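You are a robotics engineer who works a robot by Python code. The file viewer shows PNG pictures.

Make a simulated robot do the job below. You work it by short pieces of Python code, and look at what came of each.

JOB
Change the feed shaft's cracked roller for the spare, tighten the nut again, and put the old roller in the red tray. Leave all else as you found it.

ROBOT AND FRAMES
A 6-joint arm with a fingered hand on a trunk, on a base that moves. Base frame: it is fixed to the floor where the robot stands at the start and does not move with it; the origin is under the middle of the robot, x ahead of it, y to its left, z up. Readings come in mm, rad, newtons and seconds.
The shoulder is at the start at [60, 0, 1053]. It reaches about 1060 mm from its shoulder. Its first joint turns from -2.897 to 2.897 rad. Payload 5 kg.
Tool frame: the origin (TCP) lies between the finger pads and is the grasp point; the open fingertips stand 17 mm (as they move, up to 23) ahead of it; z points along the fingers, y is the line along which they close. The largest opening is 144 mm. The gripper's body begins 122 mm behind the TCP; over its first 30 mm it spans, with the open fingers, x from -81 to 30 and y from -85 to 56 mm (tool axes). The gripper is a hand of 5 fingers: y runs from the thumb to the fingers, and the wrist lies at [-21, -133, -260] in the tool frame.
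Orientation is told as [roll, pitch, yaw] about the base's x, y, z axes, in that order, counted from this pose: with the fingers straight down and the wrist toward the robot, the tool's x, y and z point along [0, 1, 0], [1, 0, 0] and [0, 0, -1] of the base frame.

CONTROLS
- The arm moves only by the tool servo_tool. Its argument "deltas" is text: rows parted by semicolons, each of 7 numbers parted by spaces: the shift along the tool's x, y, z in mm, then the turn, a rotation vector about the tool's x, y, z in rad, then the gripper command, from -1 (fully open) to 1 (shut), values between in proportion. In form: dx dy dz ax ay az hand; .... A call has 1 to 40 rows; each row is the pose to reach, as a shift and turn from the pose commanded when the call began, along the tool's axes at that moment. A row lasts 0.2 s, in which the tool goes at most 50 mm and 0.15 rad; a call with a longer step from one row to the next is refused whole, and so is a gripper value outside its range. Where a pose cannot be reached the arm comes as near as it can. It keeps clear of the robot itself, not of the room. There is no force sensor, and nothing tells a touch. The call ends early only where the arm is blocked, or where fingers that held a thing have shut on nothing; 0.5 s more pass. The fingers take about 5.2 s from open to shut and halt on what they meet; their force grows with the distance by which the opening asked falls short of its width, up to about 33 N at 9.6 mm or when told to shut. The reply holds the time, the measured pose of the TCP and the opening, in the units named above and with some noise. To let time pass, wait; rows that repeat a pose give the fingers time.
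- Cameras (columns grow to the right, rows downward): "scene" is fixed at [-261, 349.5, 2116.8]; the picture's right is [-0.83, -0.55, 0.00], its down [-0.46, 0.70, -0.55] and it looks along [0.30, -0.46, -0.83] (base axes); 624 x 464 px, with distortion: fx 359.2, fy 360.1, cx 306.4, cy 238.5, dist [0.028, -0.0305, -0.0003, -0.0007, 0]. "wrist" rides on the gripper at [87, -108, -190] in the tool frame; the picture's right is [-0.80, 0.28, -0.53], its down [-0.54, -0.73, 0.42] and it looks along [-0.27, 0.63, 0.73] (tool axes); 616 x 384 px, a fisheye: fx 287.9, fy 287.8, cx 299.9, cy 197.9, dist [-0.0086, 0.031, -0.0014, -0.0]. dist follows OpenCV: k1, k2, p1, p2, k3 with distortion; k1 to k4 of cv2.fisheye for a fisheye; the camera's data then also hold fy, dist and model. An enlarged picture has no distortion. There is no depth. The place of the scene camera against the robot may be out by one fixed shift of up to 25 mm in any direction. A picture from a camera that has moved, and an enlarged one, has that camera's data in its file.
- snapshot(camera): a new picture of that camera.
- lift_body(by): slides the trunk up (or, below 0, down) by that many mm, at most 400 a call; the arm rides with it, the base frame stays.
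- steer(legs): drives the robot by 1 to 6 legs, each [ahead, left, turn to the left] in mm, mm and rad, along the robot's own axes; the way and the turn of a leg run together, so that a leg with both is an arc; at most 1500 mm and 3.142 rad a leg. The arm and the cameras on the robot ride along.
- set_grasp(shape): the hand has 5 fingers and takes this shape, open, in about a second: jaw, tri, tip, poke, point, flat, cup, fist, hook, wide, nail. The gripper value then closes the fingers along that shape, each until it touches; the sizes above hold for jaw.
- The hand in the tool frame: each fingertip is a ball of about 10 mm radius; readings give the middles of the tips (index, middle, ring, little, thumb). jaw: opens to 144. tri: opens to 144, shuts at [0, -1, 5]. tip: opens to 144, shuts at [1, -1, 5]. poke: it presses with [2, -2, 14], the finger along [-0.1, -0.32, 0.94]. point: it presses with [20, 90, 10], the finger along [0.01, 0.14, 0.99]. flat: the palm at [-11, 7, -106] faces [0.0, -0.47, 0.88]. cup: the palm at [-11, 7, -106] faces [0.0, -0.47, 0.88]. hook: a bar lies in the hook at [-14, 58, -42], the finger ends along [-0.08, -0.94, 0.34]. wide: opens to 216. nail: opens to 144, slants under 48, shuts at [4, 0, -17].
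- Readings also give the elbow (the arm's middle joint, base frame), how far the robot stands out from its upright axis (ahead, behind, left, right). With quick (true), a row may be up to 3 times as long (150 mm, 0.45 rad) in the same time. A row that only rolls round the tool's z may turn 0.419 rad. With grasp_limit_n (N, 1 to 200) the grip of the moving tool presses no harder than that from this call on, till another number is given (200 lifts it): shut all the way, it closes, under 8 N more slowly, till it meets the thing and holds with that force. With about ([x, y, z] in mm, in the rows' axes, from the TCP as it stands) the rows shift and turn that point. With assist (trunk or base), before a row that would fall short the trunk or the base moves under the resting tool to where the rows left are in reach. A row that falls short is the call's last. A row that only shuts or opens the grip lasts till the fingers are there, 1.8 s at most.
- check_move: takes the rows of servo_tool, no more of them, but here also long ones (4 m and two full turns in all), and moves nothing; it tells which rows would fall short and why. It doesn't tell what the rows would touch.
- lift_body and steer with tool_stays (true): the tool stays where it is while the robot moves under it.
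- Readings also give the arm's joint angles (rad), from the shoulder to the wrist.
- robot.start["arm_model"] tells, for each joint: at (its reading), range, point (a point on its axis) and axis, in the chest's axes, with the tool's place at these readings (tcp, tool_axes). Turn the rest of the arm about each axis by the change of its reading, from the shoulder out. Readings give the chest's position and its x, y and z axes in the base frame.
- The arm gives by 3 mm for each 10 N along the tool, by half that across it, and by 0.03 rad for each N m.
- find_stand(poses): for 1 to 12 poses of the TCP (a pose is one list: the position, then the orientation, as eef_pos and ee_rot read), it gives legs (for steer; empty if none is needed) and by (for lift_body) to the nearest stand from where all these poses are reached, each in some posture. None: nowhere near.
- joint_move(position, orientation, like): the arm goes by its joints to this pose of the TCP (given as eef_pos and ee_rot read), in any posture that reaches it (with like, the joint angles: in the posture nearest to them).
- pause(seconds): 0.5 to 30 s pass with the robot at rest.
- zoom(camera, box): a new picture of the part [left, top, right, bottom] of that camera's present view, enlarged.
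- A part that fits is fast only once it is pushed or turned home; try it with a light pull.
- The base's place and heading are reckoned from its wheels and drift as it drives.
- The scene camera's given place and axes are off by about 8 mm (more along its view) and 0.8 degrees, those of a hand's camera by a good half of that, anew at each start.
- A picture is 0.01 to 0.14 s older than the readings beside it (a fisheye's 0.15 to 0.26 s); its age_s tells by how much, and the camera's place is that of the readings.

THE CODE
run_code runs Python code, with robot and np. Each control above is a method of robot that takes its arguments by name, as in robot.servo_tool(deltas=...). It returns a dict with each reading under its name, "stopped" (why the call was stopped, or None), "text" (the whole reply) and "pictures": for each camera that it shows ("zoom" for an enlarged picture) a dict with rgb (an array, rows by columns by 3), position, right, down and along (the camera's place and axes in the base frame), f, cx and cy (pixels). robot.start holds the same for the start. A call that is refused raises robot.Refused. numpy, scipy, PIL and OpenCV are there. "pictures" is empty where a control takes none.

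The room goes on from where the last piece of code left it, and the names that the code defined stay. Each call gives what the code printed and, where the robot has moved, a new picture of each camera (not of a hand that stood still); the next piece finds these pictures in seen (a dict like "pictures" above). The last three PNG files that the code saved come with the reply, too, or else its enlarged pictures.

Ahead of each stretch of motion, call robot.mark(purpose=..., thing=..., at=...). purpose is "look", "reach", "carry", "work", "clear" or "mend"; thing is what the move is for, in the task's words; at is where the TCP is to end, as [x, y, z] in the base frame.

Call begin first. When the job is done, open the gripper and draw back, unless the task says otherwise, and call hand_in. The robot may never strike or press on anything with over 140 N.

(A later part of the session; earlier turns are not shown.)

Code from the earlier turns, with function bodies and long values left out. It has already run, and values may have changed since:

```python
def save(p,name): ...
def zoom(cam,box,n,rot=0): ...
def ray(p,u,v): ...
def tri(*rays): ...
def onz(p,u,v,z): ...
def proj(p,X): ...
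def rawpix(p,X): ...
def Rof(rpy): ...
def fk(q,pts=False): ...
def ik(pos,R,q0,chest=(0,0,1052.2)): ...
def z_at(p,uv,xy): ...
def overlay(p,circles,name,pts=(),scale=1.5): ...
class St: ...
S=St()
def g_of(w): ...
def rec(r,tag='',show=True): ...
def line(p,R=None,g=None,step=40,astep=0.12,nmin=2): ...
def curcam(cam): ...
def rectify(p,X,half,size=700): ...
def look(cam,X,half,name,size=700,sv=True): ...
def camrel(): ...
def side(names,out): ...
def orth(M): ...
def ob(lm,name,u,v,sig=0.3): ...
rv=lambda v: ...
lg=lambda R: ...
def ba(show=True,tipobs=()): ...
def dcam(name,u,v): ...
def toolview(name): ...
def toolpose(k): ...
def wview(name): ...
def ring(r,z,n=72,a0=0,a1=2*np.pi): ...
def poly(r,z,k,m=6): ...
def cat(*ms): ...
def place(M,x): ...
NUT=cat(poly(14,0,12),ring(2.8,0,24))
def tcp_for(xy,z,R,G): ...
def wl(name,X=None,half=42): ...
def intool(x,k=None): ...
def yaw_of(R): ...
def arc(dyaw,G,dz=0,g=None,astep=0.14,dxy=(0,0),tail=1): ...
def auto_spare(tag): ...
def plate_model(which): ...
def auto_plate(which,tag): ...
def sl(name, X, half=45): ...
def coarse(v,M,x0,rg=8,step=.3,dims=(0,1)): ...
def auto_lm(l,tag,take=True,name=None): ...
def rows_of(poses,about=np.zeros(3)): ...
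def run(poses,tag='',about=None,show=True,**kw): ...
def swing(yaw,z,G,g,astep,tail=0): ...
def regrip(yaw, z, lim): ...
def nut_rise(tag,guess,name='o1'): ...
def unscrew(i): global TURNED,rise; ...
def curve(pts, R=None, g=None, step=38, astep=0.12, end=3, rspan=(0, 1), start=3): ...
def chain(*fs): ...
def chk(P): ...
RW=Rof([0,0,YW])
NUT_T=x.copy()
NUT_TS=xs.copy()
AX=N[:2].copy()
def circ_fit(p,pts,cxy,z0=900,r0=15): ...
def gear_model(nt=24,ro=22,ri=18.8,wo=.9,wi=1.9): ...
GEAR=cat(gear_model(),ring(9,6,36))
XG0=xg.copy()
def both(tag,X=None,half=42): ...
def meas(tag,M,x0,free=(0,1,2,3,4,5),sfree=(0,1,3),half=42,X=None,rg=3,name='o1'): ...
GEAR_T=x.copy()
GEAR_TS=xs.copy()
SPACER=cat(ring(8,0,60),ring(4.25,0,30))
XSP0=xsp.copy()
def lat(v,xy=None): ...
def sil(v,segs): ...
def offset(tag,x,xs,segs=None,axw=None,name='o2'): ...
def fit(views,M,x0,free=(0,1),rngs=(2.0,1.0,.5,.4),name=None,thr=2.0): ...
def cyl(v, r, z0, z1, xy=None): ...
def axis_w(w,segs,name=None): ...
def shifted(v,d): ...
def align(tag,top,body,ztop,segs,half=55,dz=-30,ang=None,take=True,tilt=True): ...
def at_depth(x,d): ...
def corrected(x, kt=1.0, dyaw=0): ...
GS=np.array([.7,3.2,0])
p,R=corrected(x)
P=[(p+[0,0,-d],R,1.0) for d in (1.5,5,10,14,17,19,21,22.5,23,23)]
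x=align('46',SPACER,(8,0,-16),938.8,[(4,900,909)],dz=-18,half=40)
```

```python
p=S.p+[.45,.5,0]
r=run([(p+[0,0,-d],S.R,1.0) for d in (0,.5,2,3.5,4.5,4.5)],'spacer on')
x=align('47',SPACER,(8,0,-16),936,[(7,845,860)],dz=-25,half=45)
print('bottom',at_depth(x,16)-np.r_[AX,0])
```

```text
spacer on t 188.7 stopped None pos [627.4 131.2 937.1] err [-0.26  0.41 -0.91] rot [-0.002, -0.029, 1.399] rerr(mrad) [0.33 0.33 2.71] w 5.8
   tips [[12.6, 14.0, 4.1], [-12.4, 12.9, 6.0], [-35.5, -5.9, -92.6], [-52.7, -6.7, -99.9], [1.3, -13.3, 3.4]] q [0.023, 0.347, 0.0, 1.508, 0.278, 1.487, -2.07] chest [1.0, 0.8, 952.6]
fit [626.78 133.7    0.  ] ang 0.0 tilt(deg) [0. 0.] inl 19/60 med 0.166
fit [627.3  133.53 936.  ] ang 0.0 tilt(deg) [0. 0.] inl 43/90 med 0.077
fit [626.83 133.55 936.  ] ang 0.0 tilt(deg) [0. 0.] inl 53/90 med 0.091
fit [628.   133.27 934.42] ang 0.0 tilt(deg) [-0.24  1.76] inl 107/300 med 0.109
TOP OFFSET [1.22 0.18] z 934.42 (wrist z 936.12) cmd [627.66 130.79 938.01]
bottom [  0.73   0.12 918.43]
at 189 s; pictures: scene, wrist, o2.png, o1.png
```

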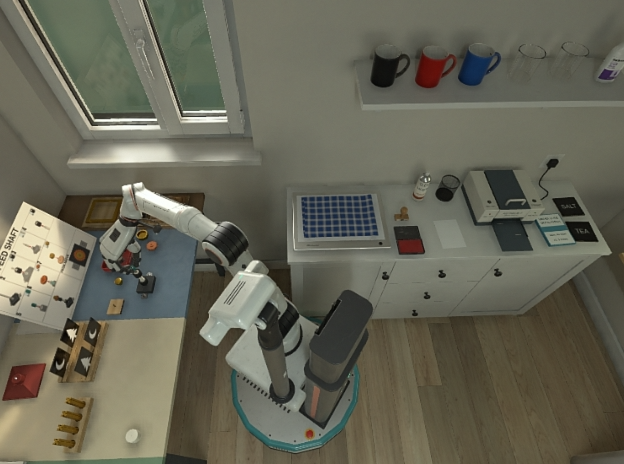

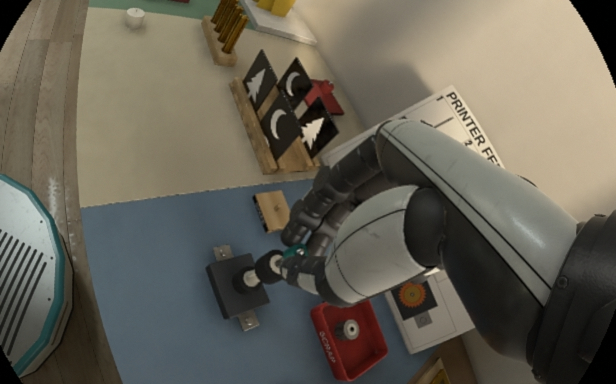

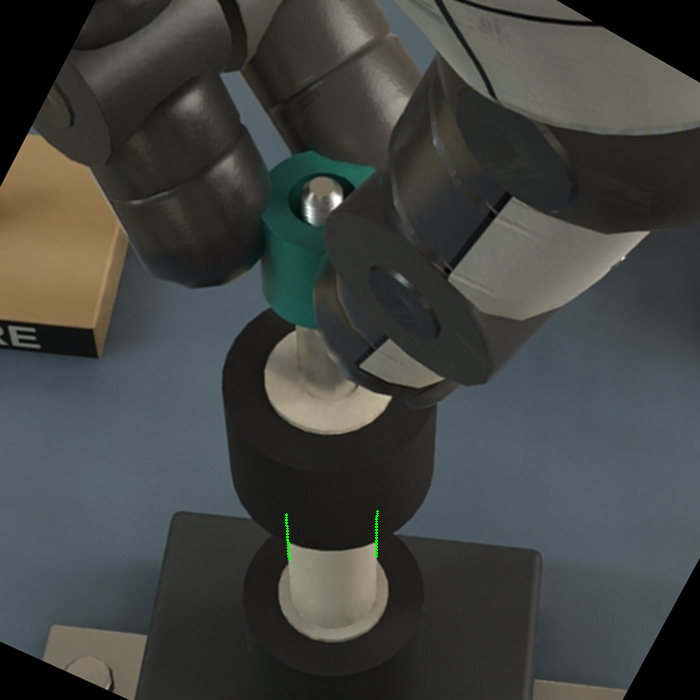

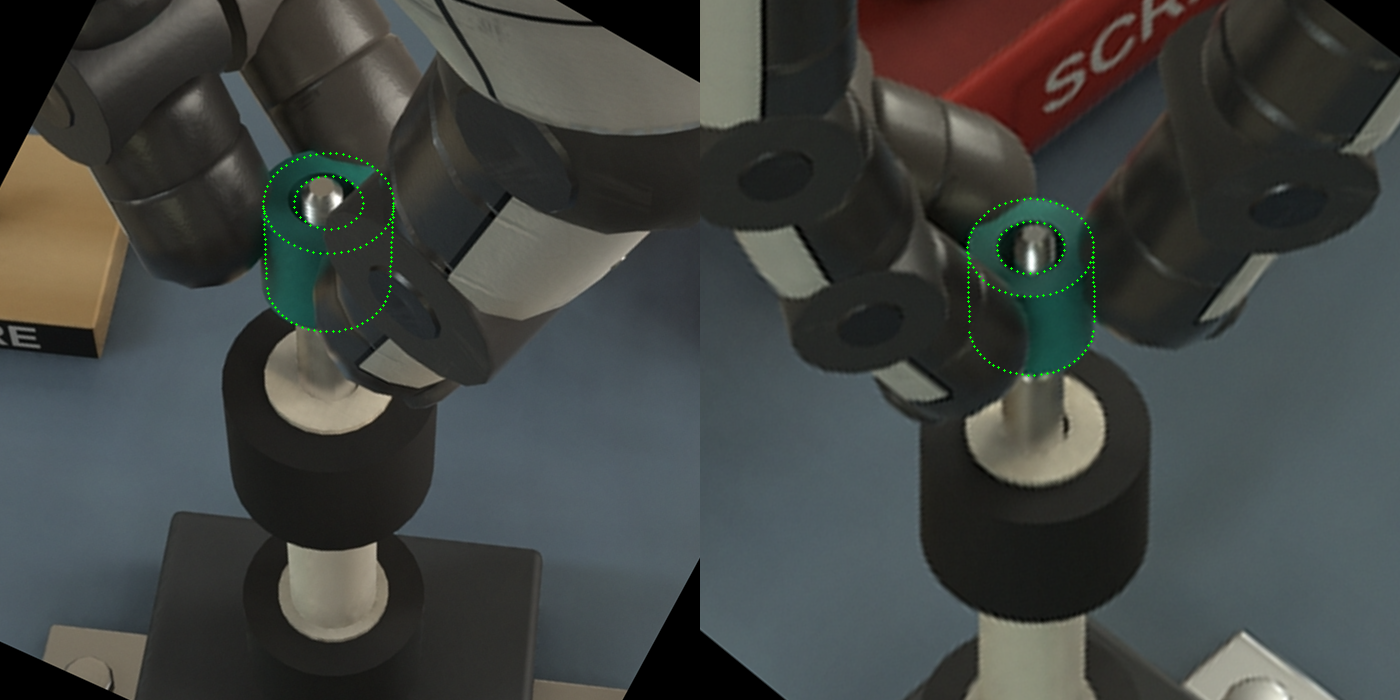

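```python
p=S.p+[-.1,-.1,0]
P=[(p+[0,0,-d],S.R,1.0) for d in (2,4.5,6.5,8.5,11,15,19,21.5,22.4,22.4)];P+=[(P[-1][0],S.R,g_of(34))]
r=run(P,'spacer seated')
both('48',np.r_[AX,912],35);s=wview('s48')
x=fit([s],SPACER,XSP0,free=(1,2),rngs=(1,.6,.5),name='o1');print(x[:3]-XSP0[:3])
sl('s48b',GEAR_T[:3],35);xs=fit([wview('s48b')],GEAR,GEAR_TS,free=(0,1,3),rngs=(1,.6,.5));print(xs-GEAR_TS)
```

```text
spacer seated t 192.4 stopped None pos [628.3 130.3 915.9] err [ 0.74 -0.39  0.29] rot [-0.004, -0.029, 1.399] rerr(mrad) [-0.01 -1.64  2.66] w 34.6
   tips [[12.5, 26.3, 4.6], [-11.6, 27.4, 5.9], [-35.5, -10.3, -81.0], [-51.8, -11.4, -88.1], [-0.6, -28.4, 3.1]] q [0.023, 0.361, 0.0, 1.543, 0.307, 1.44, -2.087] chest [1.1, 0.8, 952.6]
fit [627.13 132.7  913.24] ang 0.0 tilt(deg) [0. 0.] inl 59/90 med 0.074
[ 0.   -0.38 -0.21]
fit [738.86  -6.91 802.29] ang -1.3 tilt(deg) [-0.13  0.08] inl 161/180 med 0.052
[ 0.01  0.    0.   -0.    0.    0.  ]
at 192 s; pictures: scene, wrist, o1.png
```

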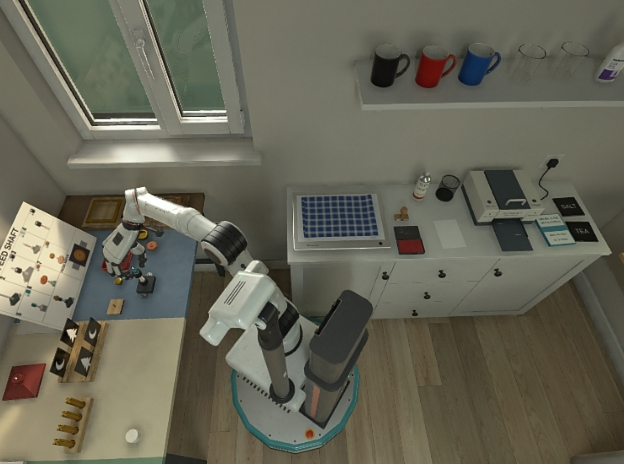

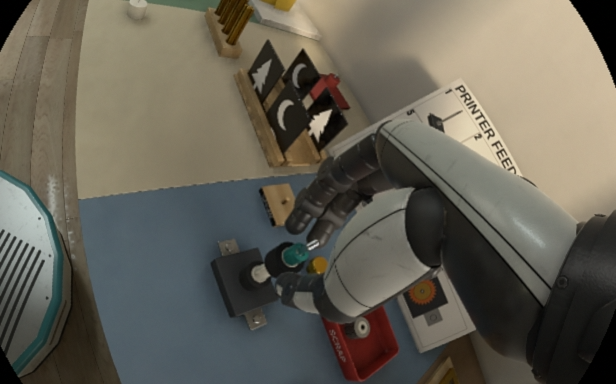

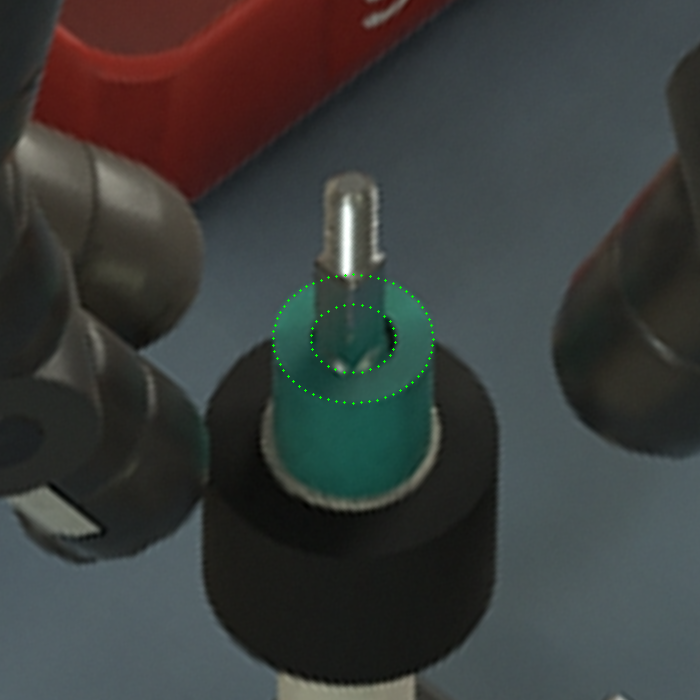

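```python
GG=np.array([.2,1.4,0])
p=tcp_for([739.9,-7.4],802,RW,GG)
robot.mark(purpose='reach',thing='gear',at=p.tolist())
P=curve([S.p+[0,0,45],S.p+[0,0,80],[p[0],p[1],975],p+[0,0,50],p],RW,g_of(56),end=5);P+=[P[-1]];chk(P)
r=run(P,'at gear2')
x,xs=meas('49',GEAR,GEAR_T,free=(0,1,2,3))
```

```text
17 every row is in reach
at gear2 t 195.9 stopped None pos [741.1  -9.2 802.6] err [ 0.85 -0.89 -0.  ] rot [0.002, -0.004, 1.399] rerr(mrad) [4.28 1.28 2.74] w 55.2
   tips [[12.9, 38.3, 5.6], [-12.0, 38.0, 6.0], [-34.8, -10.4, -78.3], [-51.8, -11.4, -88.1], [-0.5, -38.7, 4.0]] q [0.213, 0.85, 0.0, 1.045, 0.195, 1.599, -2.278] chest [1.0, 1.0, 952.1]
fit [739.15  -8.06 800.92] ang -1.3 tilt(deg) [-0.13  0.08] inl 171/180 med 0.036
   in tool [1.35 1.65 0.53] tool [740.2   -9.93 801.44] cmd [740.25  -8.31 802.6 ]
fit [739.92  -7.27 800.92] ang -1.2 tilt(deg) [-0.13  0.08] inl 156/180 med 0.063
at 196 s; pictures: scene, wrist, o1.png
```

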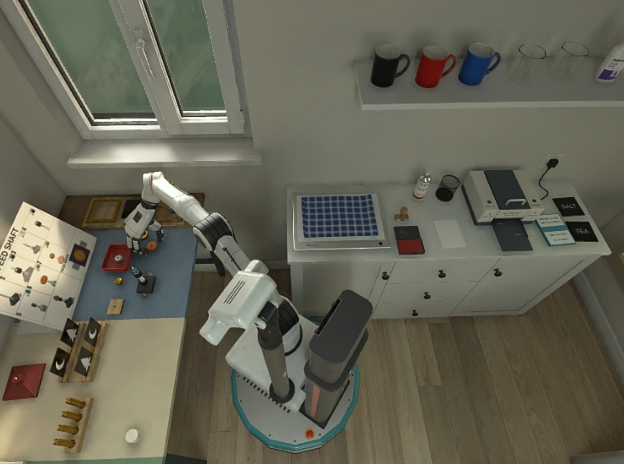

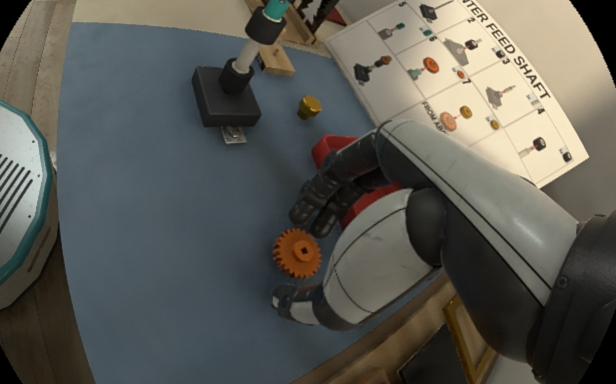

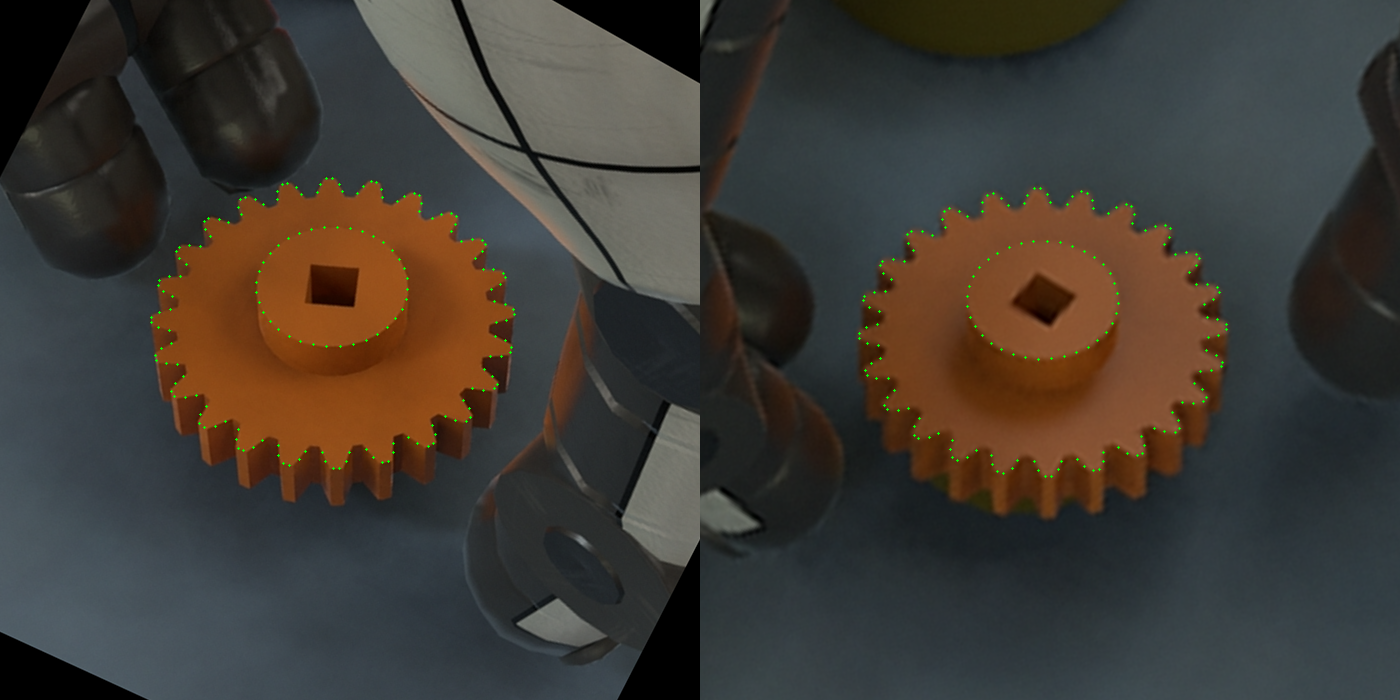

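```python
w=wview('v48');a0=axis_w(w,[(2.5,929,937)]);a1=axis_w(w,[(8,899,912)]);a2=axis_w(w,[(15,876,894)]);print('refs',a1-a0,a2-a0)
p=S.p+[-1,.4,-1]
r=run([(p,S.R,g_of(48)),(p,S.R,1.0)],'grip gear2',grasp_limit_n=10)
assert 30<r['width']<46
p=tcp_for(AX,966,RW,GG)
robot.mark(purpose='carry',thing='gear',at=[p[0],p[1],922])
P=curve([S.p+[0,0,50],S.p+[0,0,190],p+[0,0,32],p],RW,end=4);P+=[P[-1]];chk(P)
r=run(P,'gear over shaft')
x=align('50',GEAR,None,966.5,[(8,899,912)],dz=-25,half=50,ang=np.radians(-1.5))
print('bottom',at_depth(x,8)-np.r_[AX,0])
w=wview('v50');axis_w(w,[(3.0,915,925)])
```

```text
fit [626.78 133.5    0.  ] ang 0.0 tilt(deg) [0. 0.] inl 16/32 med 0.035
fit [626.78 133.14   0.  ] ang 0.0 tilt(deg) [0. 0.] inl 41/52 med 0.105
fit [626.78 133.02   0.  ] ang 0.0 tilt(deg) [0. 0.] inl 39/72 med 0.000
refs [ 0.   -0.36] [ 0.   -0.48]
grip gear2 t 197.8 stopped None pos [739.2  -8.3 801.2] err [-0.05 -0.39 -0.4 ] rot [0.001, -0.004, 1.399] rerr(mrad) [4.11 0.3  2.74] w 37.0
   tips [[12.7, 28.0, 4.9], [-11.5, 28.2, 6.6], [-36.1, -9.3, -84.8], [-50.7, -10.0, -92.5], [0.8, -29.3, 4.2]] q [0.211, 0.845, 0.0, 1.054, 0.199, 1.592, -2.278] chest [0.9, 1.0, 952.1]
15 every row is in reach
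gear over shaft t 201.0 stopped None pos [627.4 132.  965.9] err [ 0.26 -0.18 -0.7 ] rot [0.0, 0.0, 1.398] rerr(mrad) [0.   0.   1.74] w 34.4
   tips [[12.7, 28.3, 5.9], [-12.8, 28.2, 4.7], [-36.2, -6.3, -92.7], [-53.1, -7.3, -99.7], [-0.3, -29.3, 3.8]] q [0.005, 0.339, 0.0, 1.438, 0.206, 1.553, -2.023] chest [0.5, 1.4, 952.1]
fit [626.78 131.58   0.  ] ang 0.0 tilt(deg) [0. 0.] inl 36/52 med 0.119
fit [628.11 133.4  966.5 ] ang -1.4 tilt(deg) [0. 0.] inl 122/180 med 0.092
fit [627.9  132.81 966.5 ] ang -0.8 tilt(deg) [0. 0.] inl 150/180 med 0.053
fit [627.6  132.9  966.96] ang -1.2 tilt(deg) [-0.7   0.55] inl 282/360 med 0.079
TOP OFFSET [ 0.82 -0.18] z 966.96 (wrist z 967.54) cmd [627.14 132.18 966.6 ]
bottom [  0.74  -0.28 958.96]
fit [626.78 131.78   0.  ] ang 0.0 tilt(deg) [0. 0.] inl 24/40 med 0.055
at 201 s; pictures: scene, wrist, o2.png, o1.png
```

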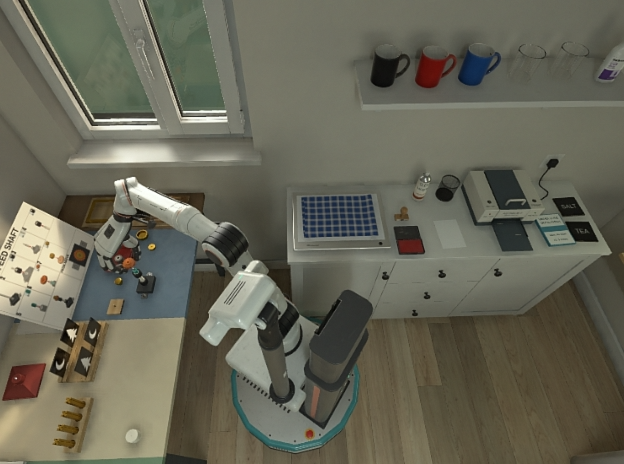

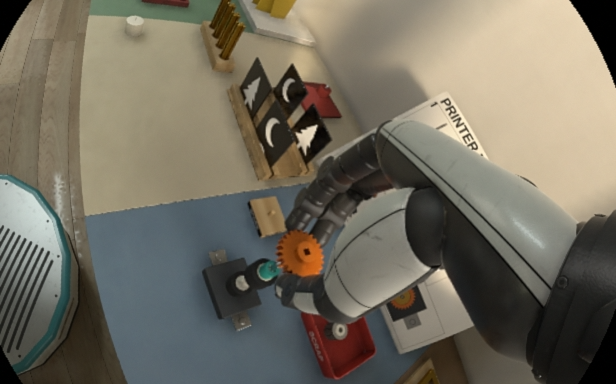

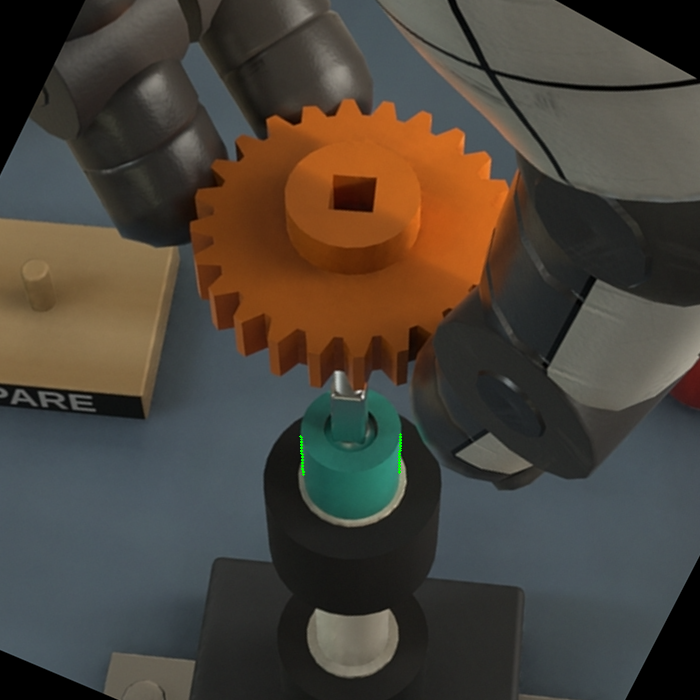

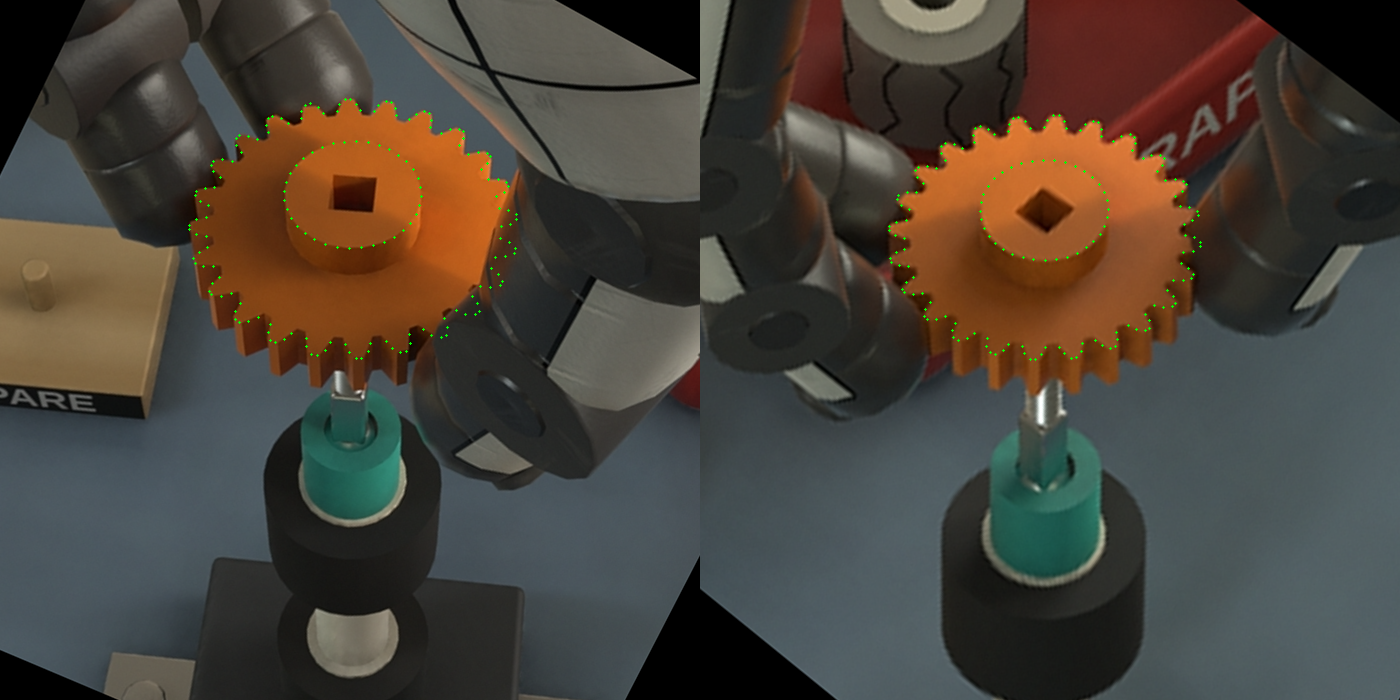

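```python
x[0]+=.25
p,R=corrected(x,dyaw=np.radians(-.9));print(p-S.p)
P=[(p+[0,0,-d],R,1.0) for d in (2,7,13,17,19.5,21.5,23,24.5,25,25)]
r=run(P,'gear on thread')
x=align('51',GEAR,None,942,[(15,876,890)],dz=-25,half=50,ang=np.radians(-2))
print('bottom',at_depth(x,8)-np.r_[AX,0])
```

```text
[-1.08  0.21 -0.03]
gear on thread t 203.2 stopped None pos [626.2 131.4 940.4] err [ 0.14 -0.99 -1.17] rot [-0.01, -0.014, 1.383] rerr(mrad) [-0.22 -2.75  2.36] w 35.1
   tips [[11.8, 27.9, 5.2], [-13.2, 26.6, 4.7], [-36.2, -6.3, -92.7], [-53.1, -7.3, -99.7], [-0.3, -29.3, 3.8]] q [0.012, 0.333, 0.0, 1.513, 0.267, 1.471, -2.039] chest [0.5, 1.5, 952.1]
fit [626.78 133.86   0.  ] ang 0.0 tilt(deg) [0. 0.] inl 30/56 med 0.020
fit [625.42 131.29 942.  ] ang -3.1 tilt(deg) [0. 0.] inl 130/180 med 0.100
fit [626.18 132.36 942.  ] ang -2.9 tilt(deg) [0. 0.] inl 147/180 med 0.086
fit [626.49 132.31 941.63] ang -2.9 tilt(deg) [0.56 0.46] inl 290/360 med 0.057
TOP OFFSET [-0.3  -0.78] z 941.63 (wrist z 940.13) cmd [626.06 132.39 941.57]
bottom [ -0.36  -0.7  933.63]
at 203 s; pictures: scene, wrist, o2.png, o1.png
```

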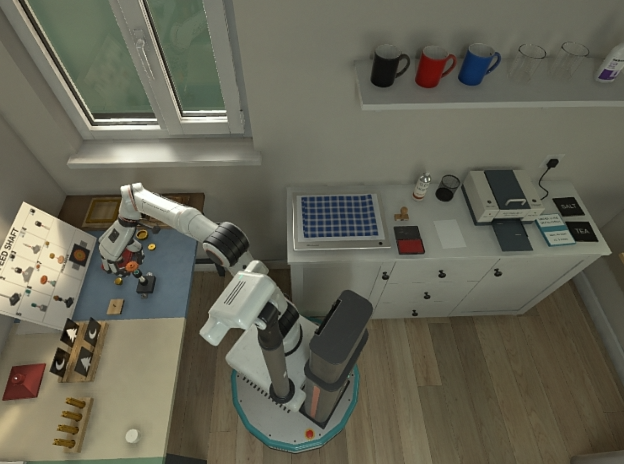

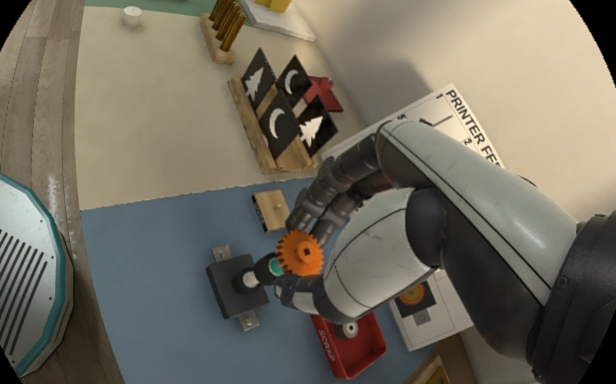

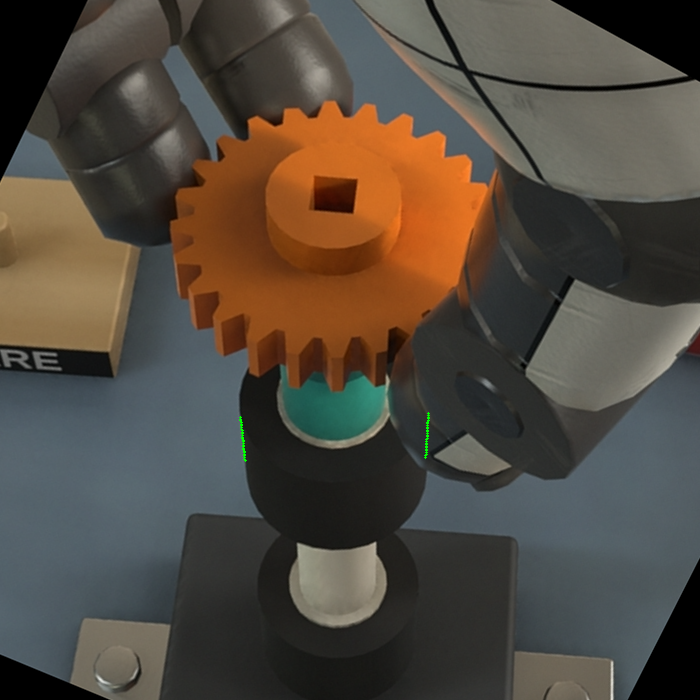

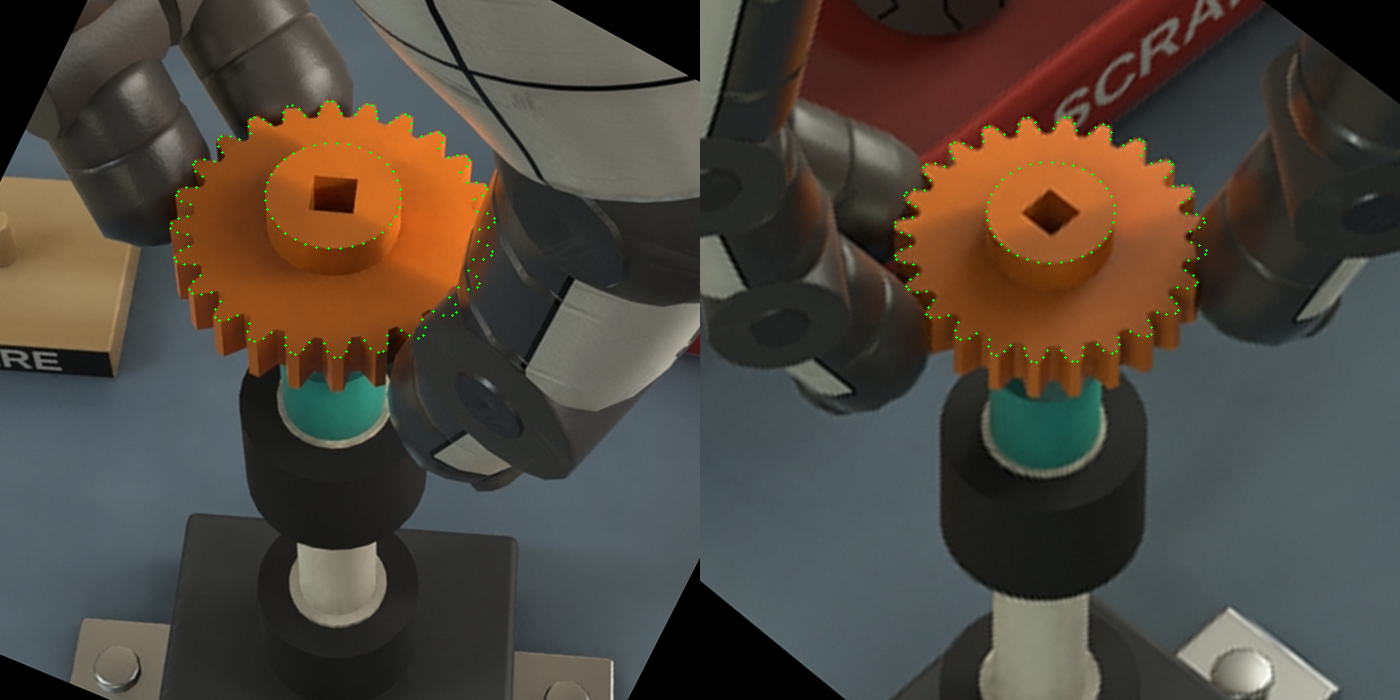

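```python
x[0]+=.3;x[1]+=.05
p,R=corrected(x,kt=.6,dyaw=np.radians(.6));print(p-S.p)
P=[(p+[0,0,-d],R,1.0) for d in (1,3,5,6,7,8,9,9.8,9.8)]
r=run(P,'gear on square')
x=align('52',GEAR,None,932.5,[(15,875,886)],dz=-22,half=48,ang=np.radians(-2))
print('bottom',at_depth(x,8)-np.r_[AX,0])
```

```text
[ 0.    0.72 -0.  ]
gear on square t 205.1 stopped None pos [626.5 132.1 930.8] err [ 0.44 -1.01 -0.97] rot [-0.013, -0.006, 1.393] rerr(mrad) [-2.84  0.62  1.86] w 37.0
   tips [[11.8, 27.9, 5.2], [-13.2, 26.6, 4.7], [-36.2, -6.3, -92.7], [-53.1, -7.3, -99.7], [-0.3, -29.3, 3.8]] q [0.009, 0.337, 0.0, 1.527, 0.272, 1.45, -2.047] chest [0.5, 1.5, 952.1]
fit [626.78 133.19   0.  ] ang 0.0 tilt(deg) [0. 0.] inl 25/44 med 0.003
fit [626.32 133.25 932.5 ] ang -1.7 tilt(deg) [0. 0.] inl 121/180 med 0.085
fit [626.16 133.02 932.5 ] ang -1.9 tilt(deg) [0. 0.] inl 125/180 med 0.112
fit [626.13 133.03 932.7 ] ang -2.1 tilt(deg) [-0.54 -0.87] inl 284/360 med 0.046
TOP OFFSET [-0.66 -0.06] z 932.70 (wrist z 932.94) cmd [626.06 133.11 931.77]
bottom [ -0.53  -0.13 924.71]
at 205 s; pictures: scene, wrist, o2.png, o1.png
```

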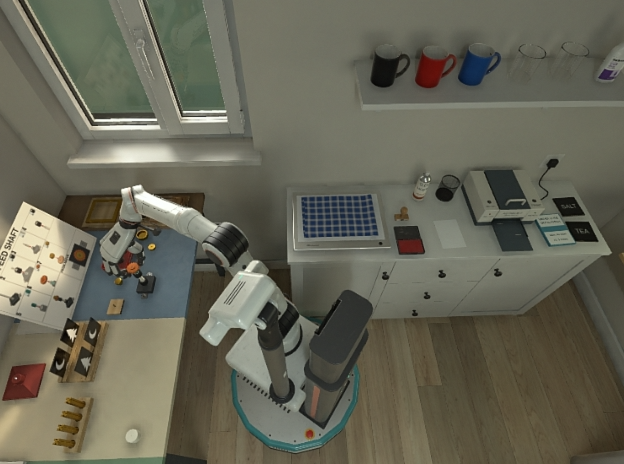

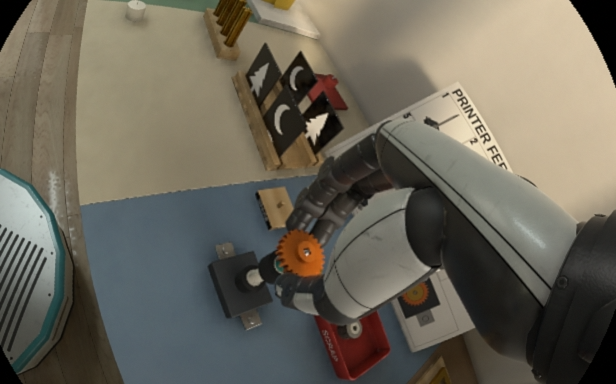

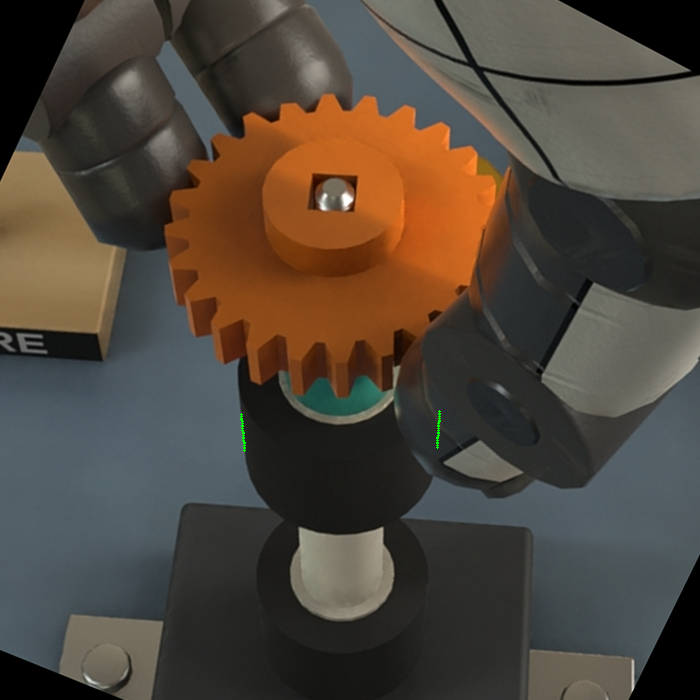

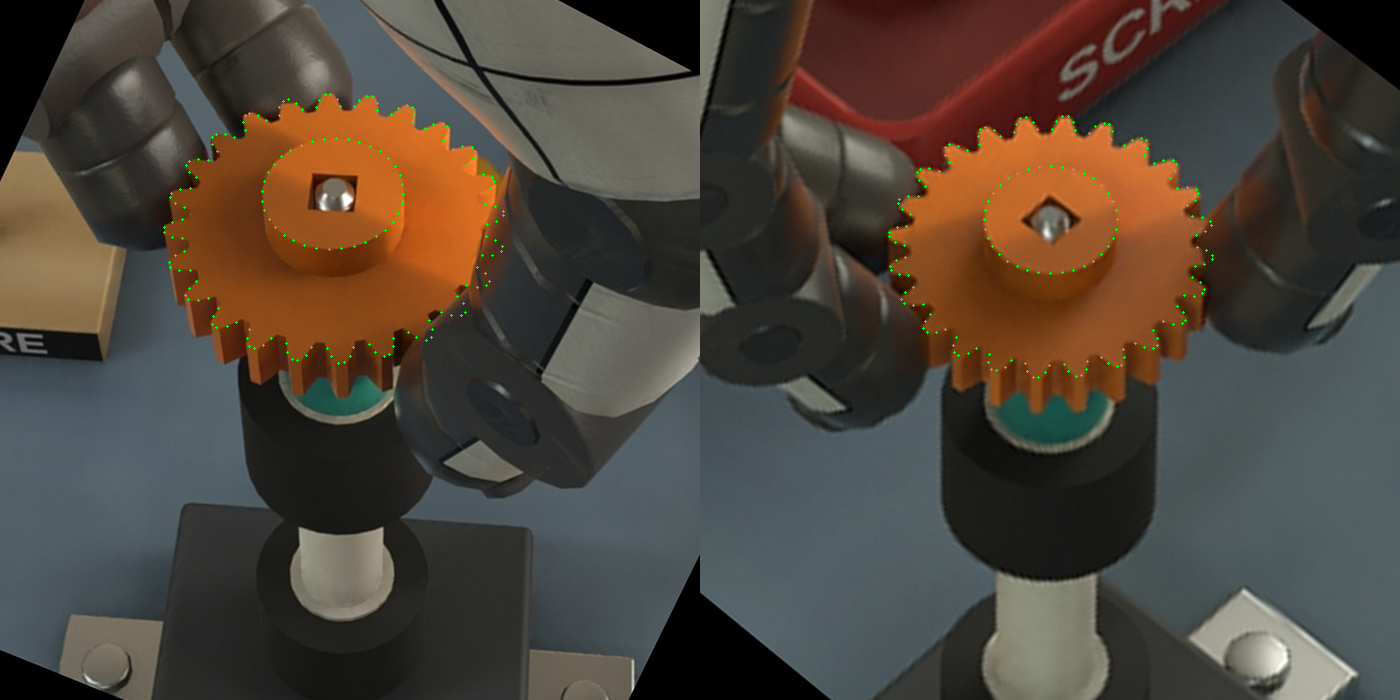

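```python
p=S.p+[.3,.05,0]
r=run([(p+[0,0,-d],S.R,1.0) for d in (1,2.5,4,5,5)],'gear on')
sl('s53',np.r_[AX,925],35);s=wview('s53');x0=XG0.copy();x0[2]=928
x=fit([s],GEAR,coarse(s,GEAR,x0,5,.25,(1,2)),free=(1,2,3),rngs=(1,.6,.5),name='o1')
if x[2]<929.3:
    p=S.p.copy();P=[(p+[0,0,-d],S.R,1.0) for d in (1.5,3.5,5.5,6.8,6.8)];P+=[(P[-1][0],S.R,g_of(54))]
    r=run(P,'gear seated')
    both('54',np.r_[AX,922],35);s=wview('s54')
    x=fit([s],GEAR,XG0,free=(1,2,3),rngs=(1,.6,.5));print(x-XG0);side(['v54','s54'],'o1')
    sl('s54b',NUT_T[:3],30);s=wview('s54b');xs=fit([s],NUT,coarse(s,NUT,NUT_TS,5),free=(0,1,3),rngs=(1,.6,.5),name='o2');print(xs-NUT_TS)
```

```text
gear on t 206.2 stopped None pos [625.9 132.2 925. ] err [-0.46 -0.96 -1.77] rot [-0.013, -0.006, 1.393] rerr(mrad) [-2.84  0.62  1.86] w 37.0
   tips [[11.8, 27.9, 5.2], [-13.2, 26.6, 4.7], [-36.2, -6.3, -92.7], [-53.1, -7.3, -99.7], [-0.3, -29.3, 3.8]] q [0.009, 0.342, 0.0, 1.536, 0.279, 1.44, -2.053] chest [0.8, 1.0, 951.7]
fit [627.13 132.67 926.73] ang -2.0 tilt(deg) [0. 0.] inl 134/180 med 0.094
gear seated t 208.7 stopped None pos [627.5 133.  919.3] err [ 1.14 -0.16 -0.67] rot [-0.013, -0.006, 1.393] rerr(mrad) [-2.84  0.62  1.86] w 54.0
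   tips [[11.7, 36.9, 5.1], [-13.3, 37.3, 5.4], [-34.3, -10.1, -80.9], [-52.0, -10.9, -89.3], [0.8, -38.0, 3.7]] q [0.007, 0.347, 0.0, 1.545, 0.288, 1.424, -2.056] chest [0.8, 0.9, 951.7]
fit [627.13 132.92 921.37] ang -1.5 tilt(deg) [0. 0.] inl 148/180 med 0.073
[ 0.   -0.13 -0.16  0.01  0.    0.  ]
fit [740.61  -4.43 793.17] ang -33.2 tilt(deg) [0. 0.] inl 64/96 med 0.156
[ 0.69  2.97  0.   -0.02  0.    0.  ]
at 209 s; pictures: scene, wrist, o1.png, o2.png
```

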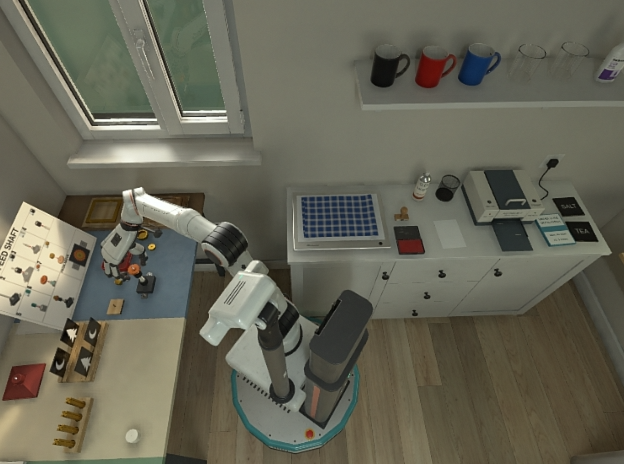

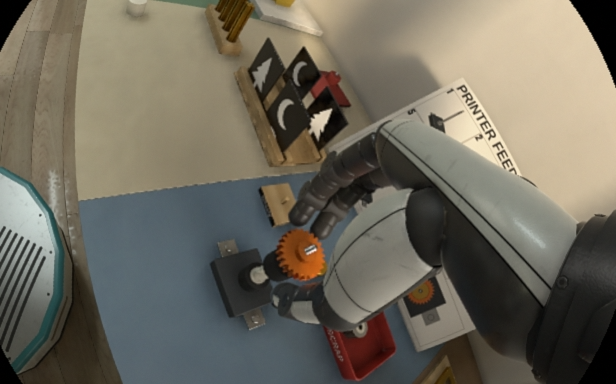

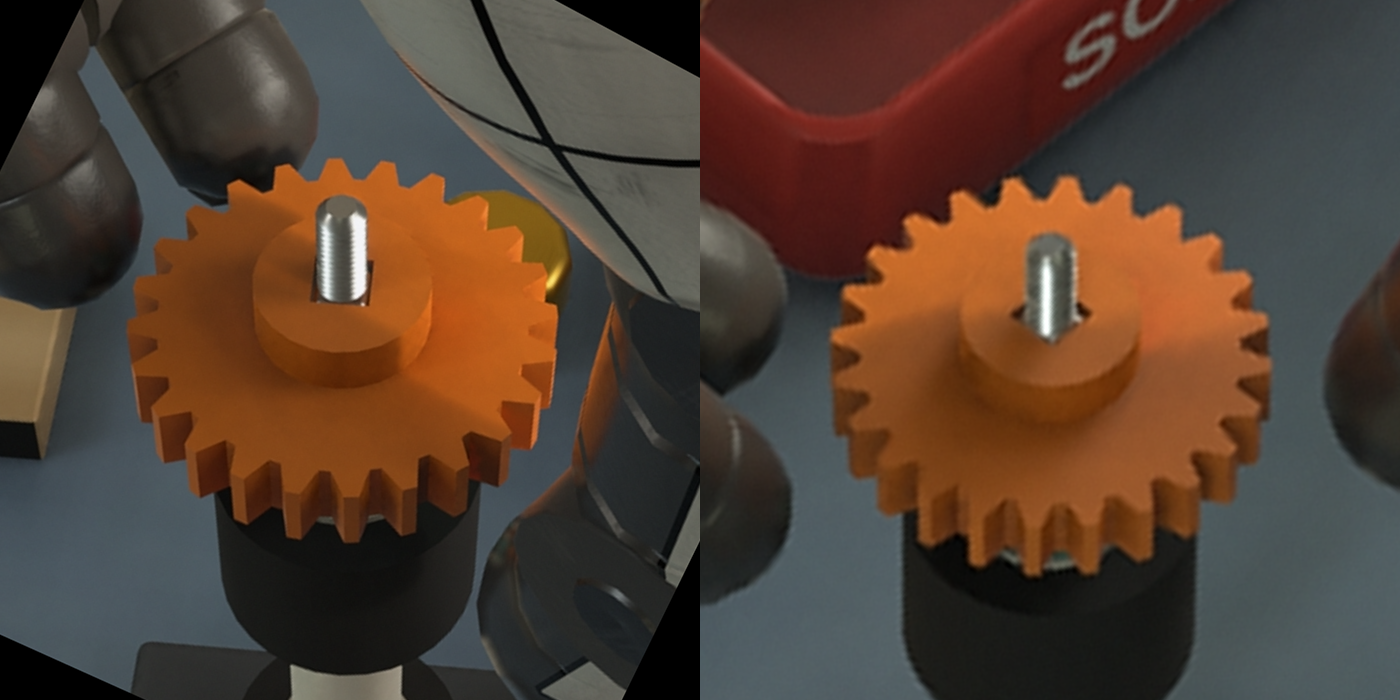

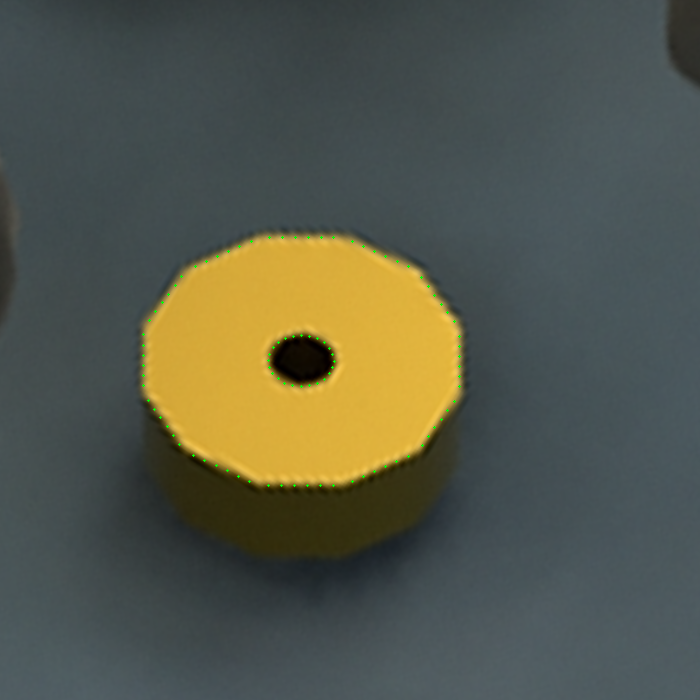

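```python
RN=Rof([0,0,np.radians(71.8)]);GN=np.array([0,2.0,0])
p=tcp_for([740.6,-4.8],797.8,RN,GN)
robot.mark(purpose='reach',thing='nut',at=p.tolist())
P=curve([S.p+[0,0,42],S.p+[0,0,75],[p[0],p[1],975],p+[0,0,50],p],RN,g_of(40),end=5,rspan=(.2,.8));P+=[P[-1]]
P=[(a,b,S.g if i<4 else c) for i,(a,b,c) in enumerate(P)];chk(P)
r=run(P,'at nut2')
x,xs=meas('55',NUT,xs,free=(0,1,2,3),half=35)
```

```text
17 every row is in reach
at nut2 t 212.2 stopped None pos [741.1  -7.7 797.9] err [ 0.72 -1.5  -0.5 ] rot [0.002, 0.0, 1.254] rerr(mrad) [0.62 1.9  0.85] w 39.1
   tips [[12.4, 30.8, 5.8], [-12.2, 28.7, 6.2], [-35.5, -10.4, -78.7], [-50.8, -12.3, -87.6], [0.5, -30.4, 4.5]] q [0.213, 0.785, 0.0, 1.166, 0.284, 1.431, -2.135] chest [1.2, 0.5, 951.8]
fit [740.76  -4.82 792.92] ang -33.4 tilt(deg) [0. 0.] inl 96/96 med 0.033
   in tool [0.71 3.47 4.07] tool [740.35  -8.34 796.98] cmd [740.38  -6.2  798.4 ]
fit [740.9   -4.67 792.92] ang -34.1 tilt(deg) [0. 0.] inl 81/96 med 0.100
at 212 s; pictures: scene, wrist, o1.png
```

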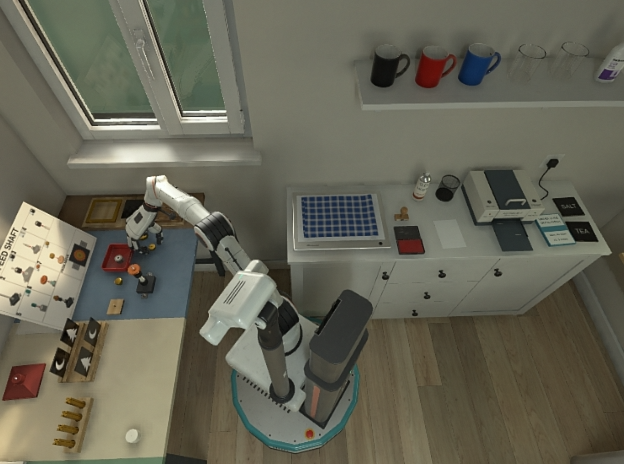

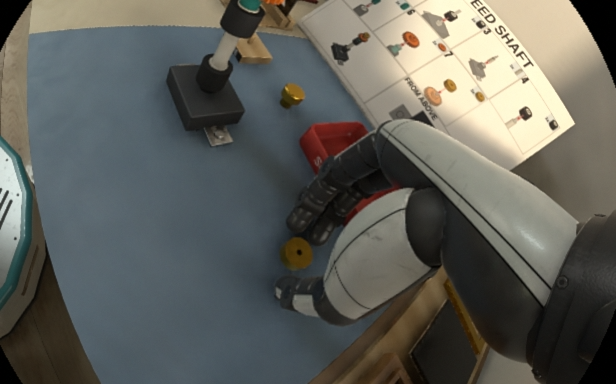

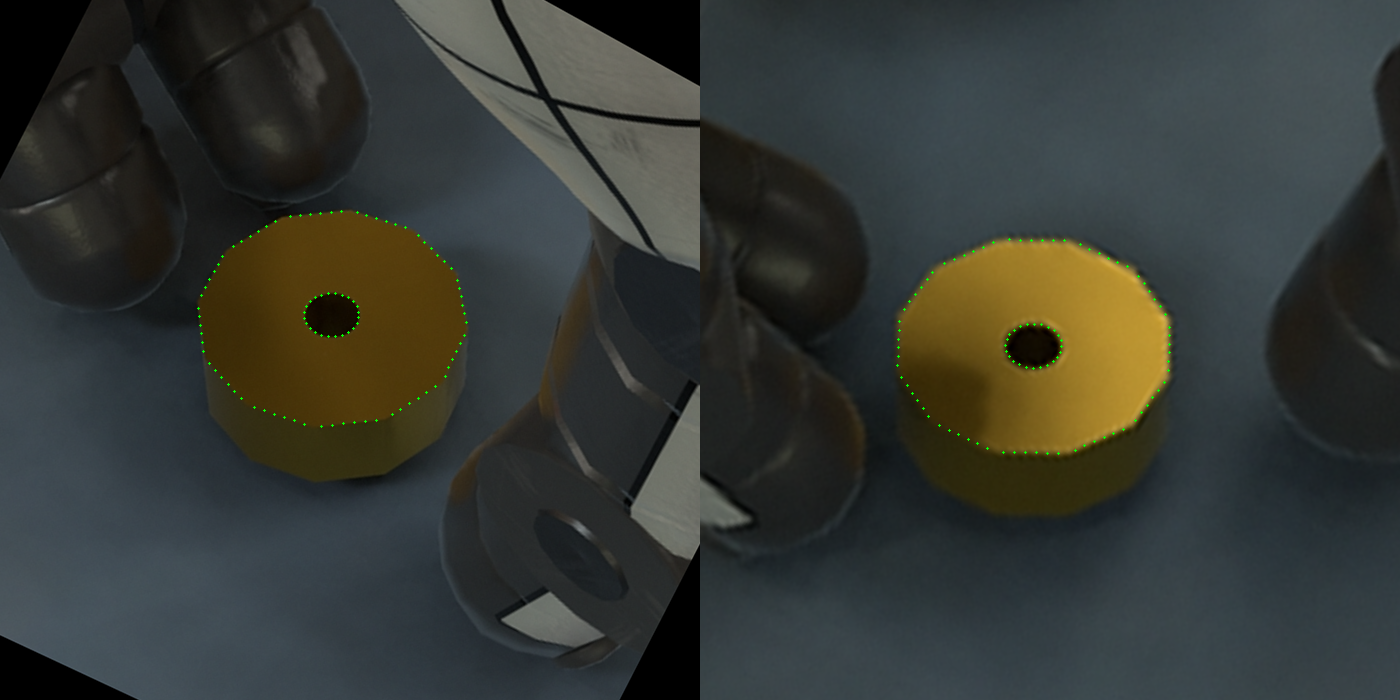

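```python
p=S.p+S.R@np.array([.5,1.3,.9])
r=run([(p,S.R,g_of(33)),(p,S.R,1.0)],'grip nut2',grasp_limit_n=9)
x,xs=meas('56',NUT,x,half=35)
```

```text
grip nut2 t 213.1 stopped None pos [740.1  -6.7 796.9] err [-0.21 -1.89 -0.6 ] rot [0.002, 0.001, 1.254] rerr(mrad) [-0.33  2.21  0.85] w 33.2
   tips [[12.1, 22.6, 4.2], [-11.8, 23.2, 4.3], [-35.0, -10.2, -84.6], [-51.0, -9.8, -94.6], [0.7, -18.9, 2.5]] q [0.209, 0.784, 0.0, 1.171, 0.288, 1.424, -2.133] chest [1.3, 0.5, 951.7]
fit [740.77  -3.82 794.12] ang -34.3 tilt(deg) [-0.35  0.1 ] inl 90/96 med 0.013
   in tool [-0.05  3.14  1.96] tool [739.75  -6.79 796.08] cmd [740.31  -4.81 797.5 ]
fit [740.63  -2.61 794.12] ang -34.6 tilt(deg) [-0.35  0.1 ] inl 68/96 med 0.107
at 213 s; pictures: scene, wrist, o1.png
```

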